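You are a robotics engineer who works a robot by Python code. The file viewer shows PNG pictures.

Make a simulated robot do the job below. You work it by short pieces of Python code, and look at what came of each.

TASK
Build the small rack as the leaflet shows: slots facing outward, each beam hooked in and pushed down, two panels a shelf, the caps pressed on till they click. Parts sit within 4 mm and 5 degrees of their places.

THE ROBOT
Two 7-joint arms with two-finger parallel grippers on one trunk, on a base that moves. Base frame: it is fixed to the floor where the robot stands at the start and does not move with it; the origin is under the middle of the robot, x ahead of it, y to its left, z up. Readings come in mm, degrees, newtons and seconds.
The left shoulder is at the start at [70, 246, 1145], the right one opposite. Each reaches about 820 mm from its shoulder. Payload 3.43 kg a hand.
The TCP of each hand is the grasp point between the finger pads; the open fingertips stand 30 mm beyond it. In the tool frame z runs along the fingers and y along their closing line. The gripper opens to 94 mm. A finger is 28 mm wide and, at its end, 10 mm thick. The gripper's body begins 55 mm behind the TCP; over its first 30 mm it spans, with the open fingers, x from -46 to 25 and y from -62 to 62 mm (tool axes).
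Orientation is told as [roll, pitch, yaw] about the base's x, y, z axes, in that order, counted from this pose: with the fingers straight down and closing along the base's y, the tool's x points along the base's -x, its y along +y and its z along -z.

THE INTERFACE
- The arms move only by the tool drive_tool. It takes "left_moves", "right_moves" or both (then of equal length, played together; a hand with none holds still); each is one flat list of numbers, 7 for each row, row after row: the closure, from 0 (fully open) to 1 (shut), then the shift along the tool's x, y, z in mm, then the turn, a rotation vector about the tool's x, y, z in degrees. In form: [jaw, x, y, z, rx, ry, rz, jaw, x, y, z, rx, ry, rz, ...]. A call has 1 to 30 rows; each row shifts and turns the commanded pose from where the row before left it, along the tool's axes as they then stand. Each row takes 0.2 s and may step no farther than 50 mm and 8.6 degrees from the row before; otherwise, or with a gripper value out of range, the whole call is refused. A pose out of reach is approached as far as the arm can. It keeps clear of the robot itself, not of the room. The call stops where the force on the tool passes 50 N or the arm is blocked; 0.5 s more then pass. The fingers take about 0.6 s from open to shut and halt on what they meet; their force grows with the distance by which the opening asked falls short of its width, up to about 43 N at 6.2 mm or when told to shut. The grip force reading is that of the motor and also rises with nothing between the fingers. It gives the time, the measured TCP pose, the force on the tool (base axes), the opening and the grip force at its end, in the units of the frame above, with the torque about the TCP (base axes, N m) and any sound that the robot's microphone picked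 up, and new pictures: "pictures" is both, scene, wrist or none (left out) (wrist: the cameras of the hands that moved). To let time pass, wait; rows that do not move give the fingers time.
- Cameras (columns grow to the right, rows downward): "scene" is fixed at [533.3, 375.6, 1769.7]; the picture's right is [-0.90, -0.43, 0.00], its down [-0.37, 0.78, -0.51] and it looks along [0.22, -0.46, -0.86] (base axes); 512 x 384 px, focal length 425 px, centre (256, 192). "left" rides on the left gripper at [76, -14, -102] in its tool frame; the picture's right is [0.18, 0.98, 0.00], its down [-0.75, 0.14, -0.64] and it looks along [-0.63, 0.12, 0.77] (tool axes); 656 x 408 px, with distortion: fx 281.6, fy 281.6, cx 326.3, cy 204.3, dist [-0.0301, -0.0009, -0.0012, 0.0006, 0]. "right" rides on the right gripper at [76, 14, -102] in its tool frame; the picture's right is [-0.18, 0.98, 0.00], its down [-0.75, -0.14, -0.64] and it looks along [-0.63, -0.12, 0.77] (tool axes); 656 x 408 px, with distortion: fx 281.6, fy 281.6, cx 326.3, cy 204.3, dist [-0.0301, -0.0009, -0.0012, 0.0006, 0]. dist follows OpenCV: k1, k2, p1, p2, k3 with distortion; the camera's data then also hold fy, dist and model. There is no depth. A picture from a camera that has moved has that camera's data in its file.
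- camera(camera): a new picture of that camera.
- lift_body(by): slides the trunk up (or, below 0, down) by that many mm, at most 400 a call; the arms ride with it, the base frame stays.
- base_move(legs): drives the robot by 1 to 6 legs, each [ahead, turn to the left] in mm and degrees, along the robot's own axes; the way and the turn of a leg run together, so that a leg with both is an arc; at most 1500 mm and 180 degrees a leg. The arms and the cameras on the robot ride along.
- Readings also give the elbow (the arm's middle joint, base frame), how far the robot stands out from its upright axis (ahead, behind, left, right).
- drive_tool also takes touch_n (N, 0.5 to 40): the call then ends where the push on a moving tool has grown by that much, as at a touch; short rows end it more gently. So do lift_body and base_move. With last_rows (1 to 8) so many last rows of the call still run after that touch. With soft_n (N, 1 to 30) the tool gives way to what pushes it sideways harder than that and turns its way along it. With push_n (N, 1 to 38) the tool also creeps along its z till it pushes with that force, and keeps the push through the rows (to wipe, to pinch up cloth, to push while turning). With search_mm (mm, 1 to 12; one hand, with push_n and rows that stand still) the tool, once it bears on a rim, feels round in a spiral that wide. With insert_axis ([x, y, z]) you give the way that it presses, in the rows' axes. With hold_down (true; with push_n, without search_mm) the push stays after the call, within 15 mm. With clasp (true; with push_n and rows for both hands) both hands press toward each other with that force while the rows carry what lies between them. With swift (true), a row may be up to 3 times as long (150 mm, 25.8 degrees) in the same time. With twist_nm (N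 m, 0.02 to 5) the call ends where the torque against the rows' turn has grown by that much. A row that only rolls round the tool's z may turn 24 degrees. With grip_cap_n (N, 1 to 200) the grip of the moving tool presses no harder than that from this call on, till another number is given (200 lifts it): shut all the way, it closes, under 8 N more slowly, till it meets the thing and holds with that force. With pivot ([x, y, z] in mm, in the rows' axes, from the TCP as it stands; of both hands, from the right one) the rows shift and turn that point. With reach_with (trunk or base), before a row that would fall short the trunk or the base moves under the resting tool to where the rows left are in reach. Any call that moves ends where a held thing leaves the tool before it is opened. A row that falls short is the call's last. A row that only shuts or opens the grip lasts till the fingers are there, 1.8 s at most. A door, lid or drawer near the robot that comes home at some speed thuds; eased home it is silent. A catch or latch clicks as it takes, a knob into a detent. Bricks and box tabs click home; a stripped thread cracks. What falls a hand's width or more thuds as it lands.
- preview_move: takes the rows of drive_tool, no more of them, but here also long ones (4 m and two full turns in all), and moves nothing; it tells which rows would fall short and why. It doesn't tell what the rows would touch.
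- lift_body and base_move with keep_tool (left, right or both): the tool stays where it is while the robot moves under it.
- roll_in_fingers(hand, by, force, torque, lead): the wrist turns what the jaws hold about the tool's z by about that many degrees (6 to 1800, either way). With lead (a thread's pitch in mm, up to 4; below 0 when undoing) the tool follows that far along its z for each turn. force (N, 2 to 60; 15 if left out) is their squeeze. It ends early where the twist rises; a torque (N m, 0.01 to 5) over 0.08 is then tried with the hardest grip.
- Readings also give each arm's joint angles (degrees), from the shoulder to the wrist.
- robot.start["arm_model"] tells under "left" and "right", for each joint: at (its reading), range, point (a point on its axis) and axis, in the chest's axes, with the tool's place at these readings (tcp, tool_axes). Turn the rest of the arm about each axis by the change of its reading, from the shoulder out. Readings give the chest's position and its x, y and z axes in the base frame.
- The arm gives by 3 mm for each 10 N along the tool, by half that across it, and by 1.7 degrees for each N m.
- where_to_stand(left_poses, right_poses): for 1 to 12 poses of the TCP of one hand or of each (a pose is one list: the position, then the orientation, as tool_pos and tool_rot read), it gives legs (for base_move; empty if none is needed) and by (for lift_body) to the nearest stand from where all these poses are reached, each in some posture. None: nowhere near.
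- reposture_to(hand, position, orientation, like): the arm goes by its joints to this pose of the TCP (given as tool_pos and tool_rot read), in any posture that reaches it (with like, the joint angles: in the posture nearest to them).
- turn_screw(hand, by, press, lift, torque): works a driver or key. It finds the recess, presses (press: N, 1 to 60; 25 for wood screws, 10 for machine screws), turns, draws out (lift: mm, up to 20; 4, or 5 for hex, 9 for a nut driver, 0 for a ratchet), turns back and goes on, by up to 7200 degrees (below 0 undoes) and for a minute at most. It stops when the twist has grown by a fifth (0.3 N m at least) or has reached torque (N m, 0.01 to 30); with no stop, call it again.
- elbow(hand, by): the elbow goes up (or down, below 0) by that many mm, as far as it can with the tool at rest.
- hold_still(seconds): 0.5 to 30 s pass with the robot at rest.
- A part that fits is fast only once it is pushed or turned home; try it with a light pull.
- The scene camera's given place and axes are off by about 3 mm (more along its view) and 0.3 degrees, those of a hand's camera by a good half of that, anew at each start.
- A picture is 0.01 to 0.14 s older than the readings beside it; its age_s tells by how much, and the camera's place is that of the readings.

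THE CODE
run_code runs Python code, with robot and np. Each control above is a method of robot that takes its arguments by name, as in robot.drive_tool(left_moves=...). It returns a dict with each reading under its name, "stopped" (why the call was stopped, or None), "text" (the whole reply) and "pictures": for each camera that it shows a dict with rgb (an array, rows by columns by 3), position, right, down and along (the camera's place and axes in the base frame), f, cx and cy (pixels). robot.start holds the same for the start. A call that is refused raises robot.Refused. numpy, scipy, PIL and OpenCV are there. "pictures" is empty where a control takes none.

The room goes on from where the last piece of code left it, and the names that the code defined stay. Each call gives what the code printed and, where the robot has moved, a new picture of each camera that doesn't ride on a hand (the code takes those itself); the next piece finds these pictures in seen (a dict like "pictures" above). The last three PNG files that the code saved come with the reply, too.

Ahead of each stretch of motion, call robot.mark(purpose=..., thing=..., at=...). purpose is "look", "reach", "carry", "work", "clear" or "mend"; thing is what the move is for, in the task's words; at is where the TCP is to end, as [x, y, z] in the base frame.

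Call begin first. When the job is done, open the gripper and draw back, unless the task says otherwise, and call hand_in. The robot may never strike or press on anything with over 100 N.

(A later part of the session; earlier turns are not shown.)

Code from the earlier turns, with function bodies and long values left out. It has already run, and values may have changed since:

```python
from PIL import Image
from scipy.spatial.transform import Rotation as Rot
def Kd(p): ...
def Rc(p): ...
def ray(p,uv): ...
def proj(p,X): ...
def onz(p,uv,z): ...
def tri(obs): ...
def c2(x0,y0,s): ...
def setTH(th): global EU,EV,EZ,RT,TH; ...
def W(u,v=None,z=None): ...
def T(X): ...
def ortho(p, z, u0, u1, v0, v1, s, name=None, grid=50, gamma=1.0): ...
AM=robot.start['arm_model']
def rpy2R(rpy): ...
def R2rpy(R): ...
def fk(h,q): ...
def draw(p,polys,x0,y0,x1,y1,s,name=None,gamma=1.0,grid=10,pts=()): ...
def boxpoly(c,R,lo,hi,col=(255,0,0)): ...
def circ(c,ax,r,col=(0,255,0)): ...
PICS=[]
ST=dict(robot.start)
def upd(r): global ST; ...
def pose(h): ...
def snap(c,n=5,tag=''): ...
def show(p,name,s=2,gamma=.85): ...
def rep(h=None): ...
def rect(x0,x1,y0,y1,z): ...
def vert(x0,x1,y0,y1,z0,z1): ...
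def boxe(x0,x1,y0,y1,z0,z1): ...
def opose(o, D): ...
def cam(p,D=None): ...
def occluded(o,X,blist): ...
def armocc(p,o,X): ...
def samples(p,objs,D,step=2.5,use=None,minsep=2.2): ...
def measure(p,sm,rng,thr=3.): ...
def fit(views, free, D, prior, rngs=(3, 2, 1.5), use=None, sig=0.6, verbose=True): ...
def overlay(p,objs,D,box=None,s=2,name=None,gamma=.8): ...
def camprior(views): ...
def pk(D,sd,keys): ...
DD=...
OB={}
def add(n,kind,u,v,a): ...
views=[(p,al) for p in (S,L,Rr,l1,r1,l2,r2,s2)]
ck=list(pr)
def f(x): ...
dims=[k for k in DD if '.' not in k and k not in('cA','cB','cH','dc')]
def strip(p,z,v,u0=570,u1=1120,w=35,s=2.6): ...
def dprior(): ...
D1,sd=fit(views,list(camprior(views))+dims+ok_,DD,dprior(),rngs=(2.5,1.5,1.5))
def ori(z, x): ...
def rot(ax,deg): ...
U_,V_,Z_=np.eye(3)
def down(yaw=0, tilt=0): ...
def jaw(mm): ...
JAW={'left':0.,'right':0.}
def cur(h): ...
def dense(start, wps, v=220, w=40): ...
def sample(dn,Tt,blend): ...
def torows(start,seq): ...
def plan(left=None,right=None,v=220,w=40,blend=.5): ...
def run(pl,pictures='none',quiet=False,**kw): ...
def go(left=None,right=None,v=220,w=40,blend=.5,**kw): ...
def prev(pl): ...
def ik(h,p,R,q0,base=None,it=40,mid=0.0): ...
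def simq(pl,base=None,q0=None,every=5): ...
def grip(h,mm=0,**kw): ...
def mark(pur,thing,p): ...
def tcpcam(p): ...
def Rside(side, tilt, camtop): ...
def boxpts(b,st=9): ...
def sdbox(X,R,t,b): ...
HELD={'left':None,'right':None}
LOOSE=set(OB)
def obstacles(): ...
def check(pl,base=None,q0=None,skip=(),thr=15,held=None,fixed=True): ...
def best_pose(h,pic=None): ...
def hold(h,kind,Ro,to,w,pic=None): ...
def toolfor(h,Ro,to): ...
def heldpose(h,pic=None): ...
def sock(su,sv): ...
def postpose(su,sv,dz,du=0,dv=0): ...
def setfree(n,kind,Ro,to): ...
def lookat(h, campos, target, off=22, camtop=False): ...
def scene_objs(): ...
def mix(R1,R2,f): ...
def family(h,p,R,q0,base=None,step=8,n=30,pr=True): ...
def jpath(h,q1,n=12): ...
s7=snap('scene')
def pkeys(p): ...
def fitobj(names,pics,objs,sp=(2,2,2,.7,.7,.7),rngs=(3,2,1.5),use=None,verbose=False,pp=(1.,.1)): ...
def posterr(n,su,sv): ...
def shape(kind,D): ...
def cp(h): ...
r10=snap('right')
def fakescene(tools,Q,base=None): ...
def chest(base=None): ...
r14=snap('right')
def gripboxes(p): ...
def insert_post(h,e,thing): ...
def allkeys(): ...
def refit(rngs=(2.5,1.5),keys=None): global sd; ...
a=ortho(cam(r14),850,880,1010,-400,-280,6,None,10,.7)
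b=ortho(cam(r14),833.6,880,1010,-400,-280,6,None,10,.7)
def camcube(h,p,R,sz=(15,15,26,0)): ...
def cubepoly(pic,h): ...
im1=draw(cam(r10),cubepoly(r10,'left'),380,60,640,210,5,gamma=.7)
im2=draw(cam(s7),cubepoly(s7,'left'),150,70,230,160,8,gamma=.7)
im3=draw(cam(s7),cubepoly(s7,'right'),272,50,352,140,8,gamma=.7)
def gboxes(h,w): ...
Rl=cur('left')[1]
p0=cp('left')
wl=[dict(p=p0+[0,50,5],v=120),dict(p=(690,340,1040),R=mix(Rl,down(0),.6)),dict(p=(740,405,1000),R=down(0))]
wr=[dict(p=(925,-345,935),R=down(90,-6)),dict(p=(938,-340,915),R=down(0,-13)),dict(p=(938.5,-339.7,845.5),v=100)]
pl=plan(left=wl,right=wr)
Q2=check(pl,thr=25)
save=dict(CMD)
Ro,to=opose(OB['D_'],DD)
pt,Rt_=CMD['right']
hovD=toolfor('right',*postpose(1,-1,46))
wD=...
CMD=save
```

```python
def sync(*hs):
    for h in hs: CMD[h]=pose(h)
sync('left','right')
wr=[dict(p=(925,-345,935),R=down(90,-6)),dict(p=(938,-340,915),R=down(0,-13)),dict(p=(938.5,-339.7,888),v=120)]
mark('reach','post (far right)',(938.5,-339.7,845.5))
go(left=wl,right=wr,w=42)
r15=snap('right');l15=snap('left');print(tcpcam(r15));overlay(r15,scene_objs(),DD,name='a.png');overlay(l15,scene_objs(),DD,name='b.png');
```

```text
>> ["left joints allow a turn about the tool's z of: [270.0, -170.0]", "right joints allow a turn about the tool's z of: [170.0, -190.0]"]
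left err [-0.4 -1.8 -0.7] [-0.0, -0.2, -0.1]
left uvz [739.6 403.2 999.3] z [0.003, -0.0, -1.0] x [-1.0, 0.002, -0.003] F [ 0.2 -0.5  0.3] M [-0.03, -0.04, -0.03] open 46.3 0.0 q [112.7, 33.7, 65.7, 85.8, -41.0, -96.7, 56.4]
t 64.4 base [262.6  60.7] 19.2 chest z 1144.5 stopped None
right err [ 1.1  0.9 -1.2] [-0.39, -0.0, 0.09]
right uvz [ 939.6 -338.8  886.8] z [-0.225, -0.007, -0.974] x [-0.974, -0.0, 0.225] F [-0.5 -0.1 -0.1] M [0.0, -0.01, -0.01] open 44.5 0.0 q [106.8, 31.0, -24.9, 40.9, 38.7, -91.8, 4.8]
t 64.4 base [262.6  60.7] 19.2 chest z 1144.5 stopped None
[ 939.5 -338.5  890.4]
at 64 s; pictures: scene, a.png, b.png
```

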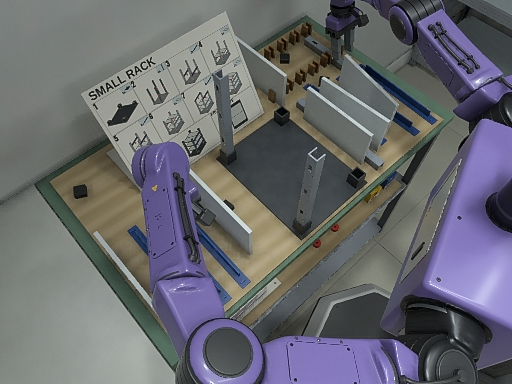

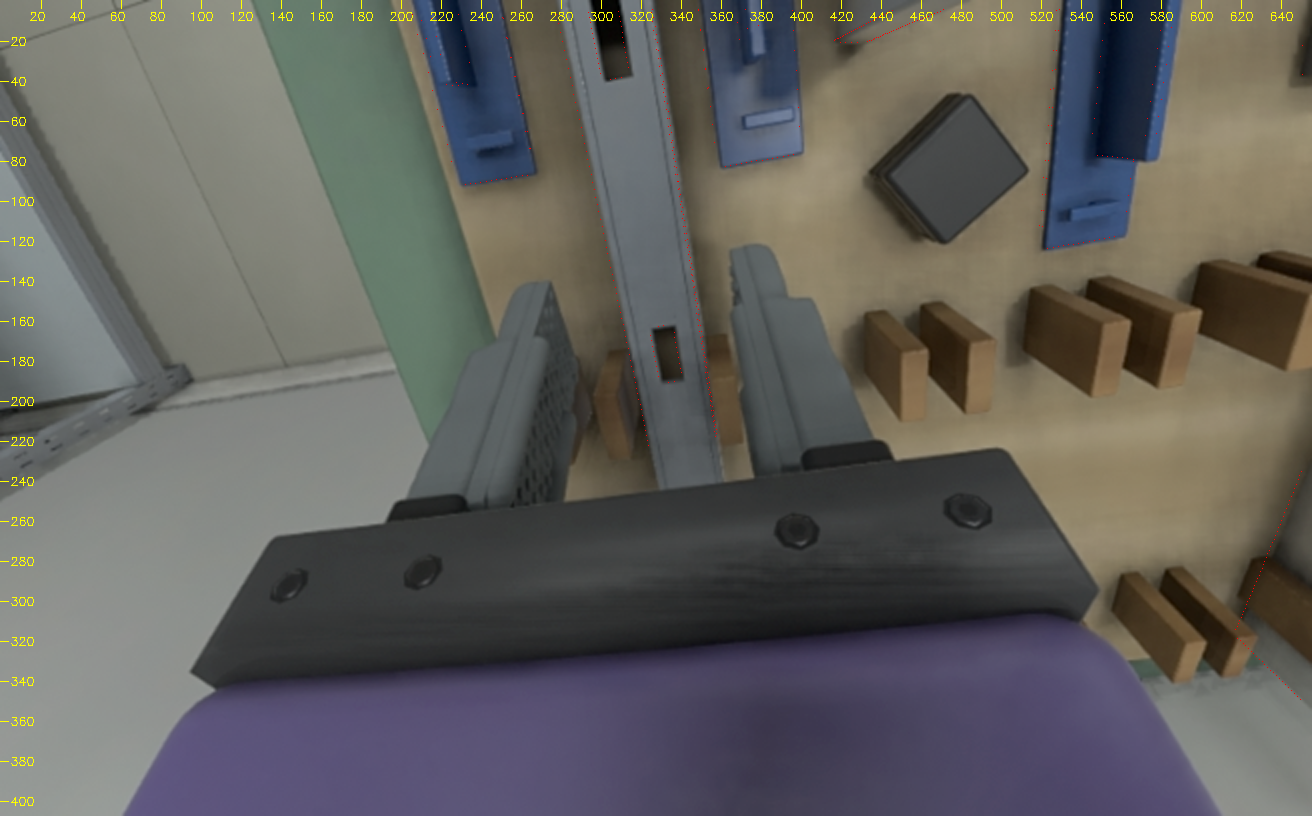

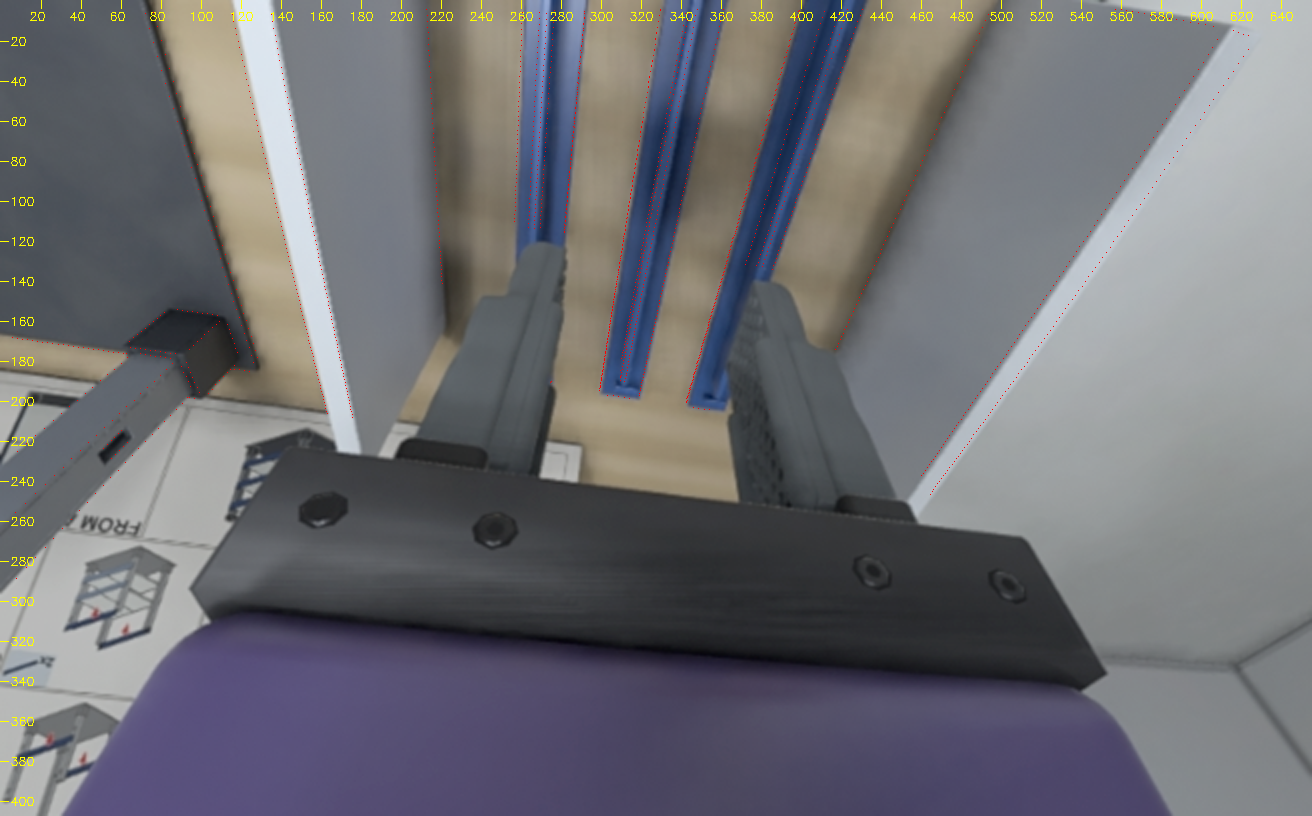

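```python
for h in('left','right'):
    seen_=set();o=[]
    for p in PICS:
        if p['cam']==h and tuple(p['position']) not in seen_:
            seen_.add(tuple(p['position']));st=p['st'];R=rpy2R(st[h+'_tool_rot']);o.append(np.concatenate([R.T@(p['position']-np.array(st[h+'_tool_pos'])),Rot.from_matrix(Rc(p)@R).as_rotvec(degrees=True)]))
    o=np.array(o);print(h,len(o),np.round(o.mean(0),2).tolist(),np.round(o.std(0),2).tolist())
    globals()['OFF_'+h]=o.mean(0)
def vis_pose(p,objs=None,use=None,refit_=True):
    h=p['cam']
    if refit_: fitobj([],[p],objs or scene_objs(),use=use,pp=(.7,.07),rngs=(2.5,1.5))
    O=globals()['OFF_'+h];g=lambda k:DD.get('p%d.%s'%(p['id'],k),0.)
    R=Rot.from_rotvec(np.radians([g('rx'),g('ry'),g('rz')])).as_matrix()@Rc(p).T@Rot.from_rotvec(np.radians(O[3:])).as_matrix()
    return np.array(p['position'])+[g('x'),g('y'),g('z')]-R@O[:3],R
views.append((r15,scene_objs()));views.append((l15,scene_objs()))
pv,Rv=vis_pose(r15);print(T(pv),np.round(T(Rot.from_matrix(Rv@cur('right')[1].T).as_rotvec(degrees=True)),2).tolist())
```

```text
left 13 [75.96, -13.98, -102.93, 33.24, 27.58, -75.92] [0.63, 0.68, 0.75, 0.12, 0.06, 0.1]
right 11 [76.05, 13.57, -103.98, 28.98, 34.85, -96.03] [1.16, 0.55, 0.88, 0.07, 0.09, 0.06]
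31 right [-0.68, -0.49, -0.35, -0.03, 0.05, 0.03]
[ 938.6 -338.8  888.1] [-0.4, 0.03, 0.05]
at 64 s; pictures: none, as the robot has not moved
```

```python
CMD['right']=(pv,Rv)
go(right=[dict(p=(938,-339.8,846),R=down(0,-13),v=90)],blend=.3)
grip('right',0);rep('right')
r16=snap('right');objs=scene_objs()
fitobj(['D_'],[r16],objs,sp=(.5,2,0,0,0,.4),pp=(.7,.07))
pt,Rt_=vis_pose(r16,refit_=False);print(T(pt));Ro,to=opose(OB['D_'],DD)
HELD['right']=dict(kind='post',R=Rt_.T@Ro,t=Rt_.T@(to-pt),w=23.4);LOOSE.discard('D_');CMD['right']=(pt,Rt_)
hovD=toolfor('right',*postpose(1,-1,46));print(hovD['p'])
p0=cp('right')
wD=[dict(p=p0+[0,0,60],v=100),dict(p=(925,-325,1020),R=mix(Rt_,hovD['R'],.1)),dict(p=(900,-190,1135),R=mix(Rt_,hovD['R'],.55)),dict(p=hovD['p']+[0,-8,95],R=mix(Rt_,hovD['R'],.93)),dict(hovD,p=hovD['p']+[0,0,30],v=150),dict(hovD,v=100)]
pl=plan(right=wD);check(pl,thr=25);_=prev(pl)
```

```text
>> ["right joints allow a turn about the tool's z of: [170.0, -190.0]"]
right err [ 0.4 -0.5  0.5] [0.39, 0.0, 0.11]
right uvz [ 938.4 -340.3  846.5] z [-0.225, 0.006, -0.974] x [-0.974, -0.003, 0.225] F [ 0.   0.  -0.8] M [-0.0, 0.01, 0.0] open 44.5 0.0 q [99.4, 32.6, -21.6, 36.1, 39.7, -89.9, 3.8]
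t 65.7 base [262.6  60.7] 19.2 chest z 1144.5 stopped None
right grip 23.4 43.4 F [-0.7  0.2  0.1] stopped None
right uvz [ 938.3 -340.1  846.4] z [-0.223, 0.006, -0.975] x [-0.975, -0.003, 0.223] F [-0.7  0.2  0.1] M [-0.06, -0.02, 0.0] open 23.4 43.4 q [99.7, 32.5, -21.8, 36.5, 39.6, -89.6, 3.6]
t 67.1 base [262.6  60.7] 19.2 chest z 1144.4 stopped None
D_.u 771.62(0.12), D_.v -337.61(0.64), D_.a 0.14(0.30)
33 right [1.09, 0.64, 0.97, 0.01, -0.04, 0.01]
[ 937.5 -339.6  846.3]
[ 895.9  -67.7 1027.2]
rows 25 ik err 0.0 joint margin {'right': [2, 1, 15]} end q {'right': [136, 60, 13, 85, 49, -77, -97]}
  near: right held-blocks 0.2@2; right held-table 4.1@0; right held-B 6.3@24; right tip-table 7.7@0; right finger-blocks 7.7@0; right tip-blocks 10.6@0; right held-m5 12.0@0; right held-m6 17.4@0; right tip-m5 18.0@0; right held-n3 23.4@19; right cam-n4 23.7@24
25 rows: every row is in reach
at 67 s; pictures: scene
```

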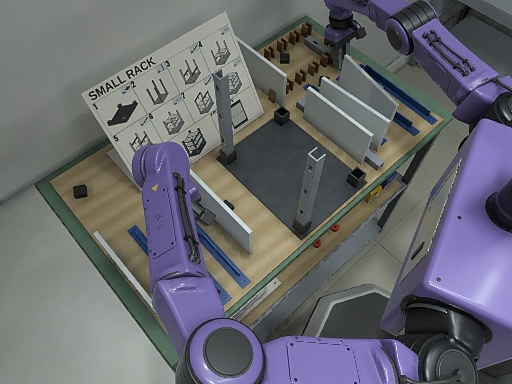

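```python
overlay(r16,objs,DD,(200,0,460,260),4,name='b.png')
pt,Rt_=best_pose('right',r16);Ro,to=opose(OB['D_'],DD)
to=to+Rt_[:,1]*((pt-(to+Ro@np.array([163,0,12])))@Rt_[:,1])
HELD['right']=dict(kind='post',R=Rt_.T@Ro,t=Rt_.T@(to-pt),w=23.4);CMD['right']=(pt,Rt_);print(T(pt),T(to))
hovD=toolfor('right',*postpose(1,-1,46));p0=cp('right')
wD=[dict(p=p0+[0,0,60],v=90),dict(p=(925,-325,1020),R=mix(Rt_,hovD['R'],.1)),dict(p=(900,-190,1130),R=mix(Rt_,hovD['R'],.55)),dict(p=hovD['p']+[0,-8,95],R=mix(Rt_,hovD['R'],.93)),dict(hovD,p=hovD['p']+[0,0,30],v=150),dict(hovD,v=100)]
pl=plan(right=wD);check(pl,thr=25)
mark('carry','post to the far right socket',hovD['p'])
run(pl)
r17=snap('right');s17=snap('scene',10)
setfree('PFR','post',*heldpose('right',r17));objs=scene_objs()+[OB['PFR']]
posterr('PFR',1,-1)
fitobj(['PFR'],[s17,l15],objs,use=['PFR'],sp=(1.5,1.5,.7,.3,.3,.2),rngs=(2,1.5));e,a=posterr('PFR',1,-1)
overlay(s17,objs,DD,(250,5,335,135),10,name='a.png',gamma=.7);
```

```text
[ 937.8 -340.4  846.5] [ 771.6 -340.6  810.2]
rows 25 ik err 0.0 joint margin {'right': [2, 1, 15]} end q {'right': [136, 61, 12, 86, 48, -77, -97]}
  near: right held-blocks 3.2@2; right held-table 3.8@0; right held-B 6.3@24; right finger-blocks 7.4@0; right tip-table 7.5@0; right tip-blocks 10.3@0; right held-m6 14.4@0; right held-m5 15.0@0; right tip-m5 18.3@0; right held-n3 22.5@19; right cam-n4 23.4@24
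>> ["right joints allow a turn about the tool's z of: [270.0, -80.0]"]
right err [2.4 0.6 0.6] [-0.09, 0.62, -0.04]
right uvz [ 896.1  -67.3 1028.1] z [-0.01, 0.974, -0.225] x [-0.009, -0.225, -0.974] F [-0.1  0.5 -1.9] M [-0.03, 0.03, 0.01] open 23.4 42.7 q [135.8, 58.8, 11.1, 84.9, 51.0, -77.8, -97.0]
t 72.6 base [262.6  60.7] 19.2 chest z 1144.7 stopped None
PFR foot offset [0.54, 1.36, 46.32] tilt [-0.09, 0.62, -0.04]
PFR.u 893.71(1.12), PFR.v -30.49(1.16), PFR.z 861.58(0.69), PFR.ru -0.02(0.25), PFR.rv -0.00(0.24), PFR.rz -0.00(0.20)
32 left [0.0, 0.0, 0.0, 0.0, 0.0, 0.0]
PFR foot offset [0.26, 1.24, 46.29] tilt [-0.11, 0.61, -0.04]
at 73 s; pictures: scene, b.png, a.png
```

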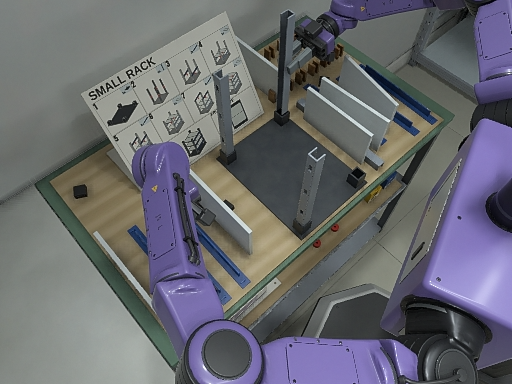

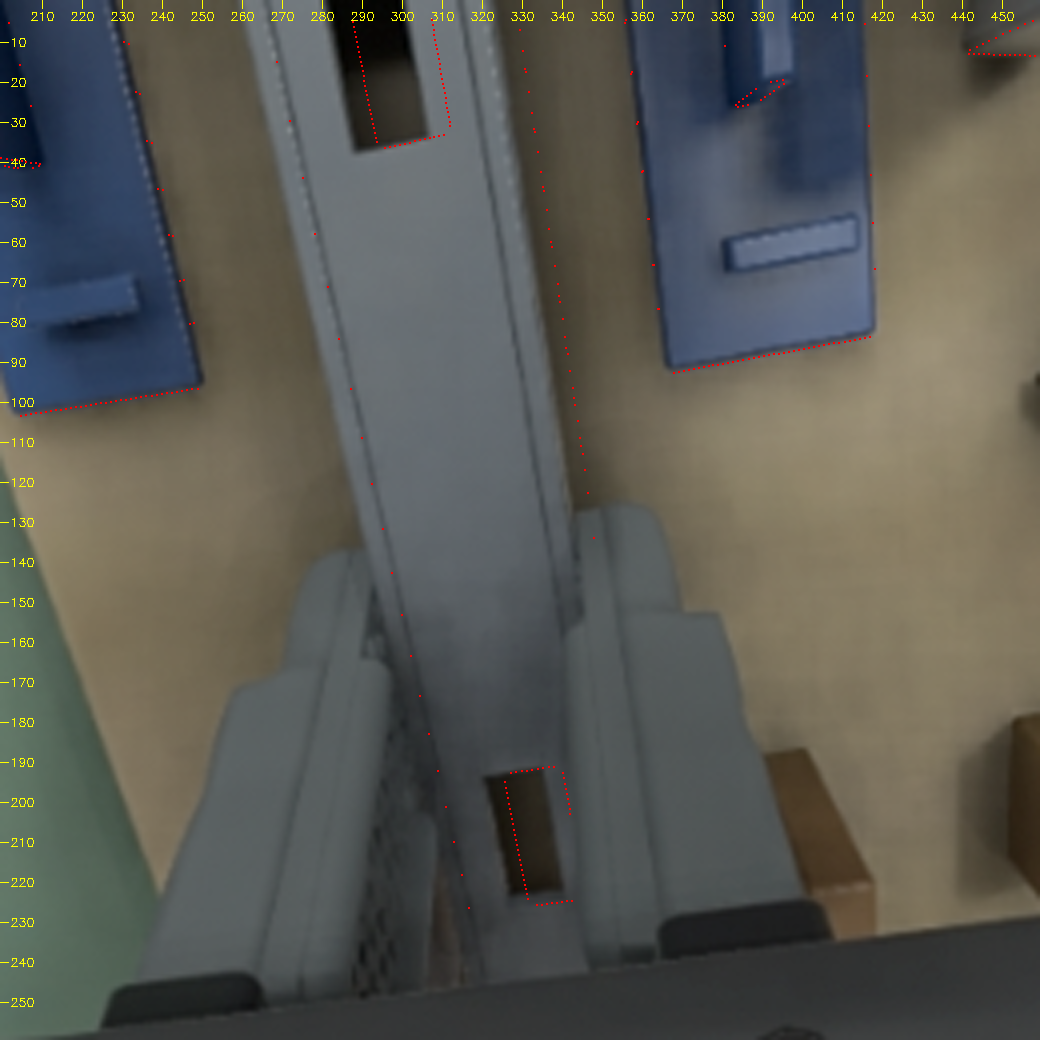

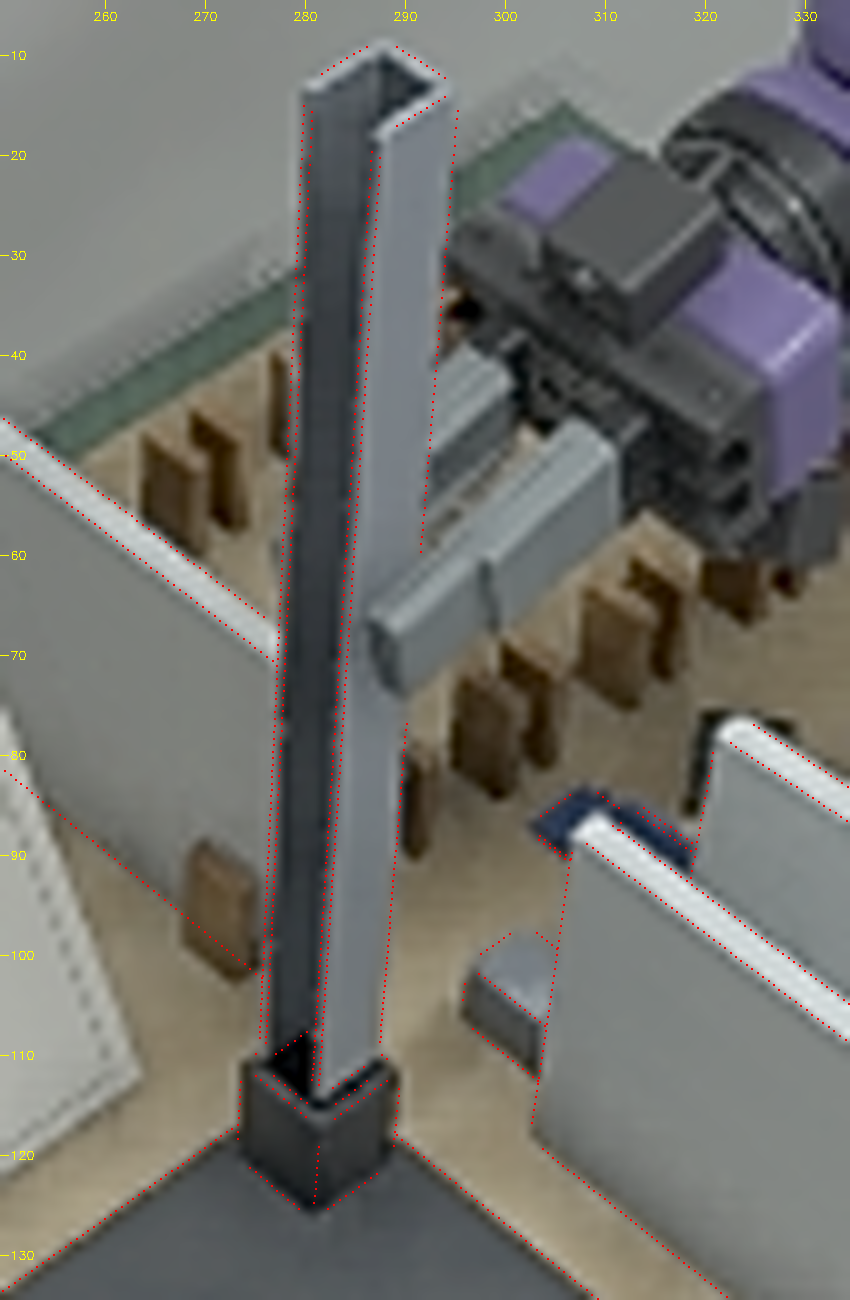

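```python
ok=insert_post('right',e,'post into the far right socket')
```

```text
>> ["right joints allow a turn about the tool's z of: [280.0, -80.0]"]
right err [0.5 0.6 1. ] [0.1, 0.23, -0.09]
right uvz [893.9 -68.6 987.2] z [-0.007, 0.975, -0.221] x [-0.003, -0.222, -0.975] F [ 0.2 -0.5 -2.5] M [-0.15, 0.0, -0.01] open 23.4 42.7 q [127.5, 58.9, 14.3, 83.0, 52.6, -77.9, -102.3]
t 75.2 base [262.6  60.7] 19.2 chest z 1144.7 stopped None
>> ["right joints allow a turn about the tool's z of: [280.0, -80.0]"]
right err [0.1 1.6 6.7] [0.0, -0.1, 0.04]
right uvz [893.5 -67.6 981.9] z [-0.008, 0.975, -0.223] x [0.003, -0.223, -0.975] F [-1.  -1.8 13.9] M [-0.22, 0.06, -0.01] open 23.4 43.5 q [125.6, 58.7, 15.2, 82.0, 53.1, -78.2, -103.1]
t 76.0 base [262.6  60.7] 19.2 chest z 1145.0 stopped None
at 76 s; pictures: scene
```

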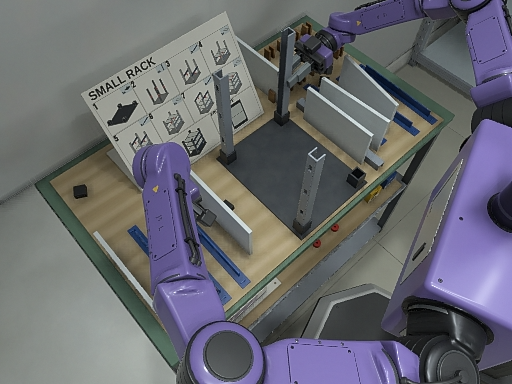

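```python
p0=cp('right');Rr_=cur('right')[1]
mark('clear','post (far right)',p0+[0,-50,25])
go(right=[dict(p=p0+[.3,0,5.5],v=40),dict(j=jaw(42),t=.5),dict(p=p0+[0,0,5.5]-T(Rr_[:,2])*25,v=80),dict(p=p0+[-10,0,15]-T(Rr_[:,2])*60,v=120)],blend=.2)
HELD['right']=None;setfree('PFR','post',*postpose(1,-1,0));LOOSE.add('PFR')
def Rhor(dirv,camv): return ori(dirv,camv)
b3=(180,50,0,1250)
tests={'right':[('Cgrip',(608,-129,846),down(0,20)),('Cpull',(455,-134,846),down(0,20)),('Cregrip',(596,-134,845),down(0)),('NR',(613,-68,970),Rside(-1,0,False)),('m6',(790,-381,845),down(180)),
 ('hand',(798,39,1200),rot(U_,45)@down(0)),('P5',(769,-251,935),down(-10)),('pan1',(763,30,915),ori(U_,V_)),('pan1out',(590,30,915),ori(U_,V_)),('panTop',(690,30,1170),ori(U_,V_))],
 'left':[('m2',(746,411,845),down(0)),('dirR1',(753,-25,905),ori(-V_,-U_)),('dirRtop',(753,-37,1180),ori(-V_,-U_)),('hand',(753,75,1200),rot(U_,-45)@down(0)),('L1',(753,158,915),down(0)),('L3',(753,170,1160),down(0)),('P1',(761,544,935),down(0)),('pan1',(763,80,915),ori(U_,-V_)),('pan1out',(590,80,915),ori(U_,-V_)),('panTop',(690,80,1170),ori(U_,-V_))]}
for h in tests:
    for nm,p,R in tests[h]:
        q0=[110,45,45,100,-30,-70,-140 if nm=='m6' else 0]
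        q,e,pts=ik(h,W(p),R,q0,b3,it=150);print(h,nm,np.round(q).astype(int),round(e,1),'elbow',pts[3].round(),'reach',round(np.linalg.norm(pts[5]-pts[1])))
```

```text
>> ["right joints allow a turn about the tool's z of: [270.0, -80.0]"]
right err [0.1 2.3 1.9] [-0.1, 0.19, 0.11]
right uvz [ 884.  -125.4 1005.5] z [-0.011, 0.974, -0.225] x [-0.002, -0.225, -0.974] F [-0.3 -0.3  0.7] M [-0.01, -0.03, 0.02] open 41.8 0.0 q [136.9, 64.8, 7.0, 81.6, 48.8, -85.5, -95.8]
t 78.4 base [262.6  60.7] 19.2 chest z 1145.5 stopped None
right Cgrip [ 104   32   32  118 -123  -50  123] 0.0 elbow [ 503. -335. 1287.] reach 376
right Cpull [  88   48   34  140 -139  -78  140] 0.0 elbow [ 455. -400. 1219.] reach 273
right Cregrip [115  12  17 109 -66 -25  75] 0.0 elbow [ 521. -245. 1343.] reach 412
right NR [  55   60   87   96   19  -63 -112] 0.0 elbow [ 388. -431. 1150.] reach 463
right m6 [  82   34   49   38  -36  -69 -165] 0.0 elbow [ 498. -337. 1196.] reach 610
right hand [116  19  57  63   5 -71  40] 0.0 elbow [ 510. -265. 1362.] reach 564
right P5 [111  29  29  73 -33 -60  46] 0.0 elbow [ 503. -323. 1317.] reach 537
right pan1 [ 42  17  92  80 -75  83  -5] 0.0 elbow [ 442. -253. 1039.] reach 518
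right pan1out [ 43  22  71 104 -94 122 -24] 0.0 elbow [ 432. -280. 1039.] reach 431
right panTop [119  12  53 124 -24 119  -1] 0.0 elbow [ 509. -235. 1376.] reach 347
left m2 [ 98  35  31  67 -40 -53  28] 0.0 elbow [ 498.  449. 1258.] reach 553
left dirR1 [ 57  -1  85  22  28 -80 -12] 0.0 elbow [ 490.  264. 1088.] reach 624
left dirRtop [ 88  25  81  76  25 -46  -3] 0.0 elbow [ 524.  392. 1236.] reach 528
left hand [122  27  56  80   0 -64  41] 0.0 elbow [ 486.  407. 1380.] reach 518
left L1 [107   6  33  72 -31 -57  55] 0.0 elbow [ 535.  311. 1309.] reach 542
left L3 [133  13  39  76 -13 -86  60] 0.0 elbow [ 476.  343. 1428.] reach 528
left P1 [103  45  34  55 -31 -71  14] 0.0 elbow [ 465.  491. 1275.] reach 582
left pan1 [ 40  19  95  81 -76  81  -5] 0.0 elbow [ 435.  362. 1036.] reach 513
left pan1out [ 42  24  72 106 -94 121 -24] 0.0 elbow [ 428.  391. 1040.] reach 426
left panTop [119  14  53 126 -25 119  -1] 0.0 elbow [ 508.  346. 1375.] reach 340
at 78 s; pictures: scene
```

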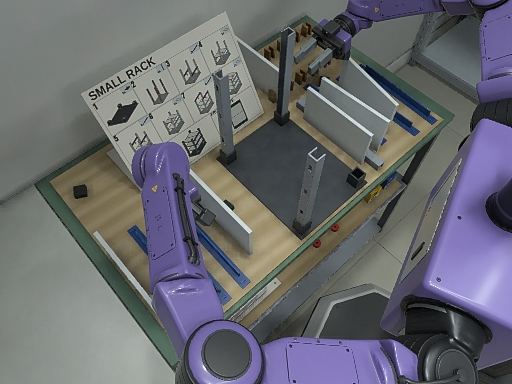

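```python
mark('reach','post between the panels',(608,-129,846))
r=upd(robot.lift_body(by=100,keep_tool='left'));print(r['stopped'])
r=upd(robot.base_move(legs=[[-85,-19.3]],keep_tool='left'));CMD.clear();rep();print(T(ST['chest position']),ST['chest axes'])
s18=snap('scene',10);r18=snap('right');l18=snap('left')
objs=scene_objs()
fitobj(['PFL','PNL','PFR'],[s18,l18,r18],objs,sp=(.5,.5,1.5,.7,.7,.7),rngs=(2,1.5))
for n,a,b in(('PFL',1,1),('PNL',-1,1),('PFR',1,-1)):posterr(n,a,b)
overlay(s18,objs,DD,(190,10,400,250),5,name='a.png',gamma=.7);overlay(r18,objs,DD,name='b.png');
```

```text
None
left uvz [738.9 406.6 997.1] z [0.0, -0.005, -1.0] x [-1.0, -0.0, 0.0] F [0.3 0.2 1.3] M [-0.01, 0.01, -0.02] open 46.3 0.0 q [103.9, 54.9, 60.8, 84.3, -54.2, -87.1, 51.0]
right uvz [ 704.  -331.2 1102.7] z [0.309, 0.925, -0.223] x [-0.077, -0.21, -0.975] F [ 0.1 -0.1 -0.7] M [-0.03, -0.01, 0.04] open 41.8 0.0 q [136.2, 64.4, 6.8, 81.5, 49.9, -85.7, -96.6]
t 84.7 base [180.6  49.4] 0.3 chest z 1247.6 stopped None
[ 182.2   51.6 1247.6] [[0.9238, -0.3829, -0.0003], [0.3829, 0.9238, -0.0001], [0.0004, 0.0, 1.0]]
PFL.u 893.43(0.40), PFL.v 144.41(0.40), PFL.z 814.69(1.07), PFL.ru 0.02(0.16), PFL.rv 0.08(0.17), PFL.rz -0.28(0.59)
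PNL.u 613.38(0.45), PNL.v 144.33(0.48), PNL.z 815.34(1.34), PNL.ru 0.01(0.20), PNL.rv 0.09(0.15), PNL.rz 0.10(0.64)
PFR.u 893.50(0.44), PFR.v -31.71(0.46), PFR.z 815.29(0.56), PFR.ru -0.02(0.18), PFR.rv 0.11(0.15), PFR.rz 0.08(0.61)
38 left [0.22, 0.5, -0.65, 0.06, 0.07, -0.04]
37 right [-0.46, -0.7, -0.46, 0.06, 0.05, -0.05]
PFL foot offset [0.28, -0.29, -0.62] tilt [0.02, 0.08, -0.32]
PNL foot offset [-0.0, 0.0, 0.03] tilt [0.01, 0.09, 0.1]
PFR foot offset [0.07, 0.02, -0.02] tilt [-0.02, 0.11, 0.08]
at 85 s; pictures: scene, a.png, b.png
```

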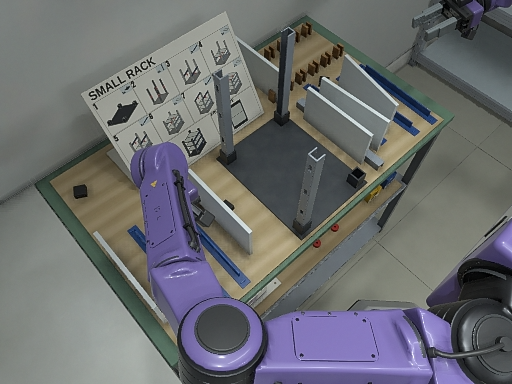

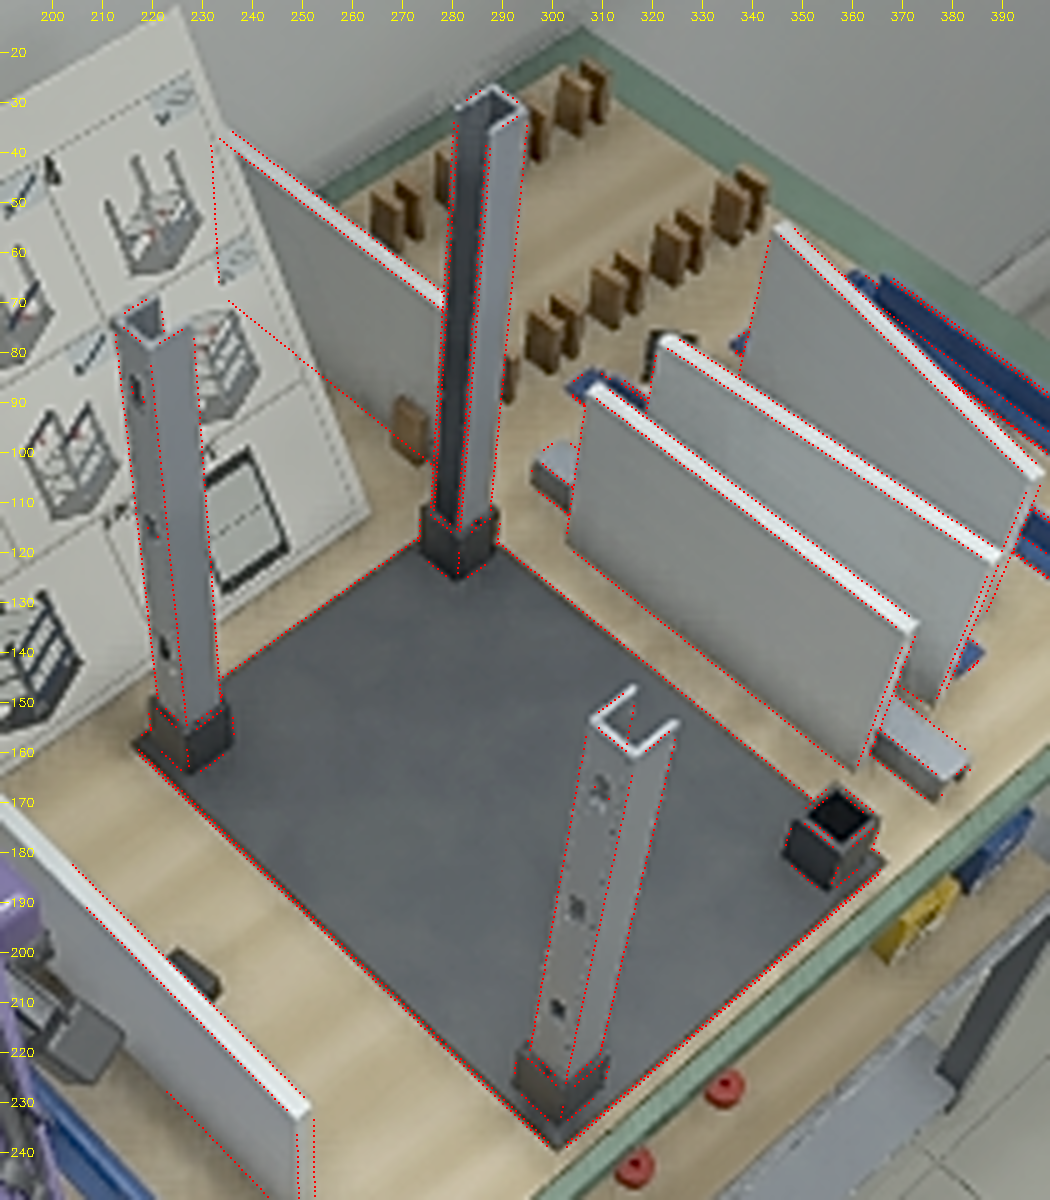

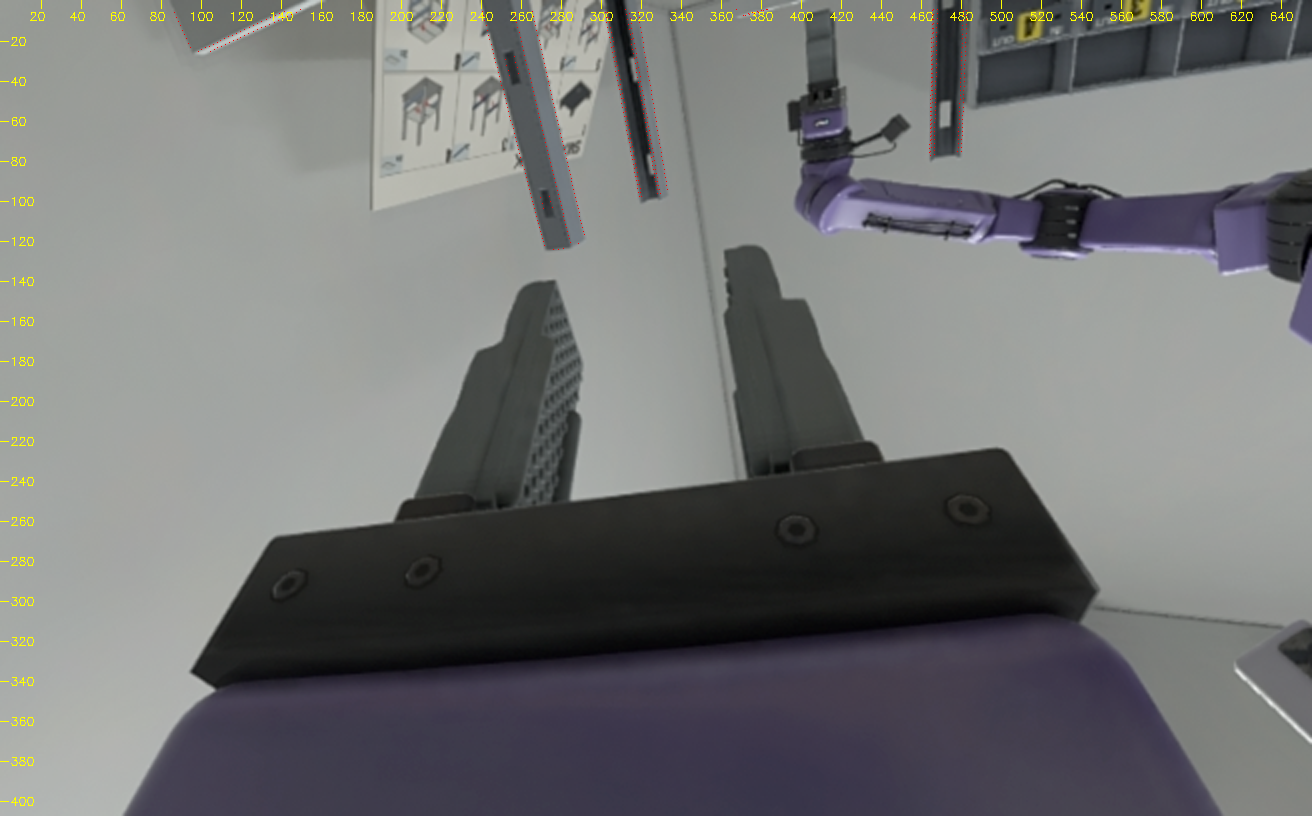

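```python
views.append((s18,objs));views.append((l18,objs));views.append((r18,objs))
Rg=down(0,20)
w1=[dict(p=(630,-200,1010),R=mix(cur('right')[1],Rg,.6)),dict(p=(592,-129.2,900),R=Rg),dict(p=(608,-129.2,847.5),v=100)]
pl=plan(right=w1);Q=check(pl,thr=20);_=prev(pl)
save=dict(CMD);CMD['right']=pl['right'][-1][:2];pt,Rt_=CMD['right'];Ro,to=opose(OB['C_'],DD)
HELD['right']=dict(kind='post',R=Rt_.T@Ro,t=Rt_.T@(to-pt),w=24)
w2=[dict(p=(560,-130,847.5),v=120),dict(p=(452,-134,847.5),v=120)]
pl2=plan(right=w2);Q=check(pl2,q0=Q,thr=20,skip=['C_','table']);HELD['right']=None
CMD['right']=pl2['right'][-1][:2]
w3=[dict(p=(540,-134,852),R=down(0,8)),dict(p=(595,-134,845),R=down(0))]
pl3=plan(right=w3);Q=check(pl3,q0=Q,thr=20,skip=['C_']);simq(pl3,q0={'right':ik('right',*CMD['right'],[88,48,34,140,-139,-78,140])[0]},every=1)
CMD=save
_=prev(plan(right=w1+w2+w3,v=400,w=80))
```

```text
rows 17 ik err 0.0 joint margin {'right': [8, 1, 5]} end q {'right': [101, 37, 36, 119, 30, 54, -90]}
  near: right tip-n4 2.5@10; right tip-table 4.3@16; right tip-n3 8.3@16; right tip-C_ 8.9@16; right finger-C_ 9.1@16; right body-n3 9.9@16; right finger-n3 14.8@16; right finger-n4 15.1@10
17 rows: every row is in reach
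rows 10 ik err 0.0 joint margin {'right': [3, 4, 9]} end q {'right': [96, 40, 27, 141, -2, 76, -74]}
  near: right held-n3 7.7@0; right tip-n3 12.7@0; right held-n4 13.1@2; right tip-n4 14.3@0; right body-n3 14.3@0; right finger-n3 19.3@0; right finger-n4 19.6@0
rows 6 ik err 0.0 joint margin {'right': [4, 4, 0]} end q {'right': [103, 34, 36, 110, 71, 50, -120]}
  near: right tip-table 4.7@5; right body-n3 6.5@5; right body-n4 14.3@5; right flange-n3 18.2@5; right flange-n4 18.3@5
right 0 [  90   49   34  140 -137  -76  138] e0.0 elbow [ 457. -400. 1224.] wrist [ 400. -134. 1028.]
right 1 [  95   48   35  137 -129  -70  130] e0.0 elbow [ 462. -396. 1240.] wrist [ 434. -134. 1032.]
right 2 [ 100   44   36  129 -115  -60  117] e0.0 elbow [ 473. -384. 1261.] wrist [ 490. -134. 1037.]
right 3 [102  40  38 120 -99 -54 101] e0.0 elbow [ 486. -367. 1272.] wrist [ 546. -134. 1038.]
right 4 [101  38  39 113 -88 -53  91] e0.0 elbow [ 494. -356. 1272.] wrist [ 582. -134. 1036.]
right 5 [101  37  40 110 -84 -54  87] e0.0 elbow [ 496. -352. 1270.] wrist [ 595. -134. 1035.]
20 rows: every row is in reach
at 85 s; pictures: scene
```

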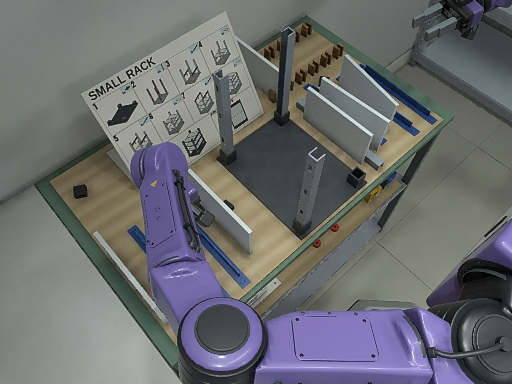

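```python
def chain(h,segs,thr=15,**kw):
    # dry run of several plans in a row; seg = (waypoints, held or None, skip)
    save=(dict(CMD),dict(HELD),dict(JAW));Q=kw.pop('q0',None)
    for wps,held,skip in segs:
        if callable(held): held=held(*cur(h))
        HELD[h]=held
        if callable(wps): wps=wps()
        p=plan(**{h:wps});Q=check(p,q0=Q,thr=thr,skip=skip,**kw);CMD[h]=p[h][-1][:2];JAW[h]=p[h][-1][2]
    CMD.clear();CMD.update(save[0]);HELD.update(save[1]);JAW.update(save[2]);return Q
def relto(kind,Ro,to,w): return lambda p,R:dict(kind=kind,R=R.T@Ro,t=R.T@(to-p),w=w)
w1=[dict(p=(650,-230,1030),R=mix(cur('right')[1],down(0,-8),.6)),dict(p=(590,-135,960),R=down(0,-3)),dict(p=(590,-129.2,895),R=Rg),dict(p=(608,-129.2,847.5),v=100)]
Ro,to=opose(OB['C_'],DD);to2=to+W(-156,-4.8,0)
def wplace():
    hv=toolfor('right',*postpose(-1,-1,46));R_=cur('right')[1];print(hv['p'])
    return [dict(p=(580,-134,880),v=120),dict(p=(545,-134,975),R=down(0,8)),dict(p=(590,-100,1050),R=mix(down(0,-20),hv['R'],.65)),dict(hv,p=hv['p']+[0,0,25]),dict(hv,v=100),dict(hv,p=hv['p']+[0,0,-46])]
chain('right',[(w1,None,[]),(w2,relto('post',Ro,to,24),['C_','table']),(w3,None,['C_']),(wplace,relto('post',Ro,to2,24),['C_'])],thr=20)
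simq(plan(right=w1),every=2)
```

```text
rows 21 ik err 0.0 joint margin {'right': [3, 2, 14]} end q {'right': [115, 9, 16, 119, 28, 33, -49]}
  near: right tip-table 4.3@20; right tip-n3 8.3@20; right tip-C_ 8.9@20; right finger-C_ 9.1@20; right body-n3 9.9@20; right tip-n4 10.5@20; right finger-n3 14.8@20; right finger-n4 15.1@20
rows 10 ik err 0.0 joint margin {'right': [3, 4, 9]} end q {'right': [108, 12, 16, 141, 1, 64, -40]}
  near: right held-n3 7.7@0; right tip-n3 12.7@0; right held-n4 13.1@2; right tip-n4 14.3@0; right body-n3 14.3@0; right finger-n3 19.3@0; right finger-n4 19.6@0
rows 6 ik err 0.0 joint margin {'right': [0, 2, 5]} end q {'right': [119, -23, -3, 110, 67, -18, -38]}
  near: right tip-table 4.7@5; right body-n3 6.5@5; right body-n4 14.3@5; right flange-n3 18.2@5; right flange-n4 18.3@5
[ 614.1  -66.8 1015.8]
rows 24 ik err 0.0 joint margin {'right': [0, 2, 0]} end q {'right': [105, 20, 5, 97, 101, -100, -138]}
  near: right held-B 0.0@23; right flange-n4 2.6@23; right held-table 4.6@0; right body-n3 6.5@0; right wrist-n5 8.0@23; right held-n3 8.9@4; right tip-table 9.3@0; right body-n4 10.6@23; right fore-n5 12.0@23; right flange-n5 13.7@23; right held-n4 15.2@0
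right 1 [144  63   0  88  45 -77 -97] e0.0 elbow [ 354. -453. 1335.] wrist [ 633. -490. 1152.]
right 3 [154  56 -11 101  41 -58 -95] e0.0 elbow [ 347. -438. 1376.] wrist [ 611. -446. 1169.]
right 5 [157  45 -14 111  41 -43 -91] e0.0 elbow [ 359. -403. 1420.] wrist [ 598. -395. 1184.]
right 7 [155  31 -13 118  43 -32 -81] e0.0 elbow [ 384. -350. 1456.] wrist [ 594. -340. 1194.]
right 9 [151  15  -9 122  47 -26 -67] e0.0 elbow [ 414. -274. 1476.] wrist [ 594. -279. 1193.]
right 11 [147  -4  -5 124  52 -25 -48] e0.0 elbow [ 437. -176. 1473.] wrist [ 594. -210. 1178.]
right 13 [143 -19   0 122  53 -28 -26] e0.0 elbow [ 442.  -98. 1447.] wrist [ 593. -150. 1152.]
right 15 [136  -9   8 126  58   2 -47] e0.0 elbow [ 472. -145. 1433.] wrist [ 555. -132. 1108.]
right 17 [123   9  15 125  32  32 -50] e0.0 elbow [ 510. -233. 1378.] wrist [ 532. -129. 1059.]
right 19 [116   9  16 120  29  33 -49] e0.0 elbow [ 523. -233. 1349.] wrist [ 542. -129. 1030.]
right 20 [115   9  16 119  28  33 -49] e0.0 elbow [ 524. -233. 1345.] wrist [ 543. -129. 1026.]
at 85 s; pictures: none, as the robot has not moved
```

```python
w1=[dict(p=(615,-205,1020),R=mix(cur('right')[1],Rg,.6)),dict(p=(578,-131,925),R=Rg),dict(p=(594,-129.2,885),v=150),dict(p=(608,-129.2,847.5),v=100)]
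w2=[dict(p=(560,-130,847.5),v=120),dict(p=(449,-135,847.5),v=120)]
w3=[dict(p=(540,-135,852),R=down(0,8)),dict(p=(596,-135,845),R=down(0))]
to2=to+W(-159,-5.8,0)
chain('right',[(w1,None,[]),(w2,relto('post',Ro,to,24),['C_','table']),(w3,None,['C_']),(wplace,relto('post',Ro,to2,24),['C_'])],thr=20)
simq(plan(right=w1),every=2)
```

```text
rows 18 ik err 0.0 joint margin {'right': [3, 1, 6]} end q {'right': [101, 37, 36, 119, 30, 54, -90]}
  near: right tip-table 4.3@17; right tip-n3 8.3@17; right tip-C_ 8.9@17; right finger-C_ 9.1@17; right body-n3 9.9@17; right tip-n4 10.5@17; right finger-n3 14.8@17; right finger-n4 15.1@17
rows 10 ik err 0.0 joint margin {'right': [2, 4, 9]} end q {'right': [96, 40, 26, 142, -3, 76, -74]}
  near: right held-n3 7.7@0; right tip-n3 12.8@0; right held-n4 13.0@2; right tip-n4 14.4@0; right body-n3 14.4@0; right finger-n3 19.4@0; right finger-n4 19.6@0
rows 6 ik err 0.0 joint margin {'right': [3, 4, 0]} end q {'right': [103, 34, 36, 110, 72, 50, -120]}
  near: right tip-table 4.7@5; right body-n3 7.5@5; right body-n4 13.2@5; right flange-n3 17.5@5; right flange-n4 17.7@5
[ 614.1  -66.8 1019.8]
rows 24 ik err 639.9 joint margin {'right': [0, 7, 11]} end q {'right': [-4, 44, 147, 112, 99, 67, -172]}
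  near: right held-B -0.0@23; right held-table 4.5@0; right flange-n4 6.6@23; right body-n3 7.4@0; right held-n3 8.9@4; right tip-table 9.3@0; right body-n4 13.5@0; right held-n4 14.5@0; right flange-n5 14.9@23
right 1 [146  65  -2  90  45 -74 -99] e0.0 elbow [ 346. -457. 1332.] wrist [ 625. -485. 1147.]
right 3 [ 162   61  -17  109   41  -49 -104] e0.0 elbow [ 323. -451. 1366.] wrist [ 580. -429. 1152.]
right 5 [ 166   55  -21  124   45  -26 -112] e0.0 elbow [ 318. -438. 1394.] wrist [ 543. -365. 1156.]
right 7 [ 166   58  -15  135   46    3 -119] e0.0 elbow [ 317. -443. 1384.] wrist [ 517. -298. 1157.]
right 9 [ 146   66    8  139   36   36 -118] e0.0 elbow [ 345. -458. 1330.] wrist [ 507. -231. 1143.]
right 11 [ 123   52   28  137   32   54 -101] e0.0 elbow [ 425. -415. 1328.] wrist [ 509. -166. 1119.]
right 13 [111  42  34 129  33  58 -93] e0.0 elbow [ 474. -374. 1307.] wrist [ 522. -131. 1080.]
right 15 [104  38  36 122  30  55 -90] e0.0 elbow [ 490. -359. 1280.] wrist [ 538. -129. 1040.]
right 17 [101  37  36 119  30  54 -90] e0.0 elbow [ 495. -355. 1270.] wrist [ 543. -129. 1026.]
at 85 s; pictures: none, as the robot has not moved
```

```python
def fast(h,pl,q0=None,base=None):
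    q=np.array(ST[h+'_joint angles'] if q0 is None else q0,float);rg=np.array(AM[h]['range']);mm=99;me=0;m6=999;dq=0
    for p,R,j in pl[h]:
        q1,e,pts=ik(h,p,R,q,base,it=12);dq=max(dq,np.abs(q1-q).max());q=q1;mm=min(mm,np.minimum(q-rg[:,0],rg[:,1]-q).min());me=max(me,e);m6=min(m6,abs(q[5]))
    return q,round(mm),round(me,1),round(m6),round(dq),len(pl[h])
Rn=cur('right')[1]
for pa,Ra in[((760,-330,1010),down(10,-5)),((760,-330,1010),down(40,-10)),((700,-380,1010),down(0,0)),((780,-260,1000),down(30,0))]:
  for pb,Rb in[((600,-160,980),down(0,-5)),((620,-170,990),down(40,-5)),((600,-150,980),rot(U_,-20)@down(0,0))]:
    w=[dict(p=pa,R=Ra),dict(p=pb,R=Rb),dict(p=(585,-129.2,905),R=Rg),dict(p=(608,-129.2,847.5),v=100)]
    print(pa,pb,fast('right',plan(right=w)))
```

```text
(760, -330, 1010) (600, -160, 980) (array([116.6,   4.7,  13.2, 118.8,  25.6,  29.8, -41. ]), 5, 0.0, 9, 23, 27)
(760, -330, 1010) (620, -170, 990) (array([115.8,   7.7,  14.8, 118.8,  27.6,  31.6, -46.6]), 10, 0.0, 7, 14, 29)
(760, -330, 1010) (600, -150, 980) (array([119.9, -20.5,   1.8, 118.8, -10.6,  22.6,  19.6]), 0, 0.0, 6, 19, 27)
(760, -330, 1010) (600, -160, 980) (array([116.8,   3.7,  12.7, 118.8,  24.8,  29.3, -39.1]), 6, 0.0, 7, 21, 26)
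(760, -330, 1010) (620, -170, 990) (array([116.1,   6.7,  14.2, 118.8,  26.9,  31. , -44.7]), 11, 0.0, 6, 13, 28)
(760, -330, 1010) (600, -150, 980) (array([119.9, -20.5,   1.8, 118.8, -10.5,  22.6,  19.5]), 0, 0.0, 6, 21, 26)
(700, -380, 1010) (600, -160, 980) (array([116.3,   6. ,  13.8, 118.8,  26.4,  30.6, -43.3]), 5, 0.0, 12, 24, 27)
(700, -380, 1010) (620, -170, 990) (array([115.6,   8.6,  15.2, 118.8,  28. ,  32.1, -48. ]), 10, 0.0, 6, 14, 30)
(700, -380, 1010) (600, -150, 980) (array([119.9, -20.6,   1.8, 118.8, -10.8,  22.6,  19.9]), 0, 0.0, 5, 21, 28)
(780, -260, 1000) (600, -160, 980) (array([116.3,   6. ,  13.9, 118.8,  26.5,  30.6, -43.5]), 5, 0.0, 8, 23, 25)
(780, -260, 1000) (620, -170, 990) (array([115.5,   8.9,  15.3, 118.8,  28.2,  32.3, -48.6]), 9, 0.0, 6, 14, 27)
(780, -260, 1000) (600, -150, 980) (array([119.9, -20.6,   1.8, 118.8, -10.7,  22.6,  19.8]), 0, 0.0, 5, 23, 25)
at 85 s; pictures: none, as the robot has not moved
```

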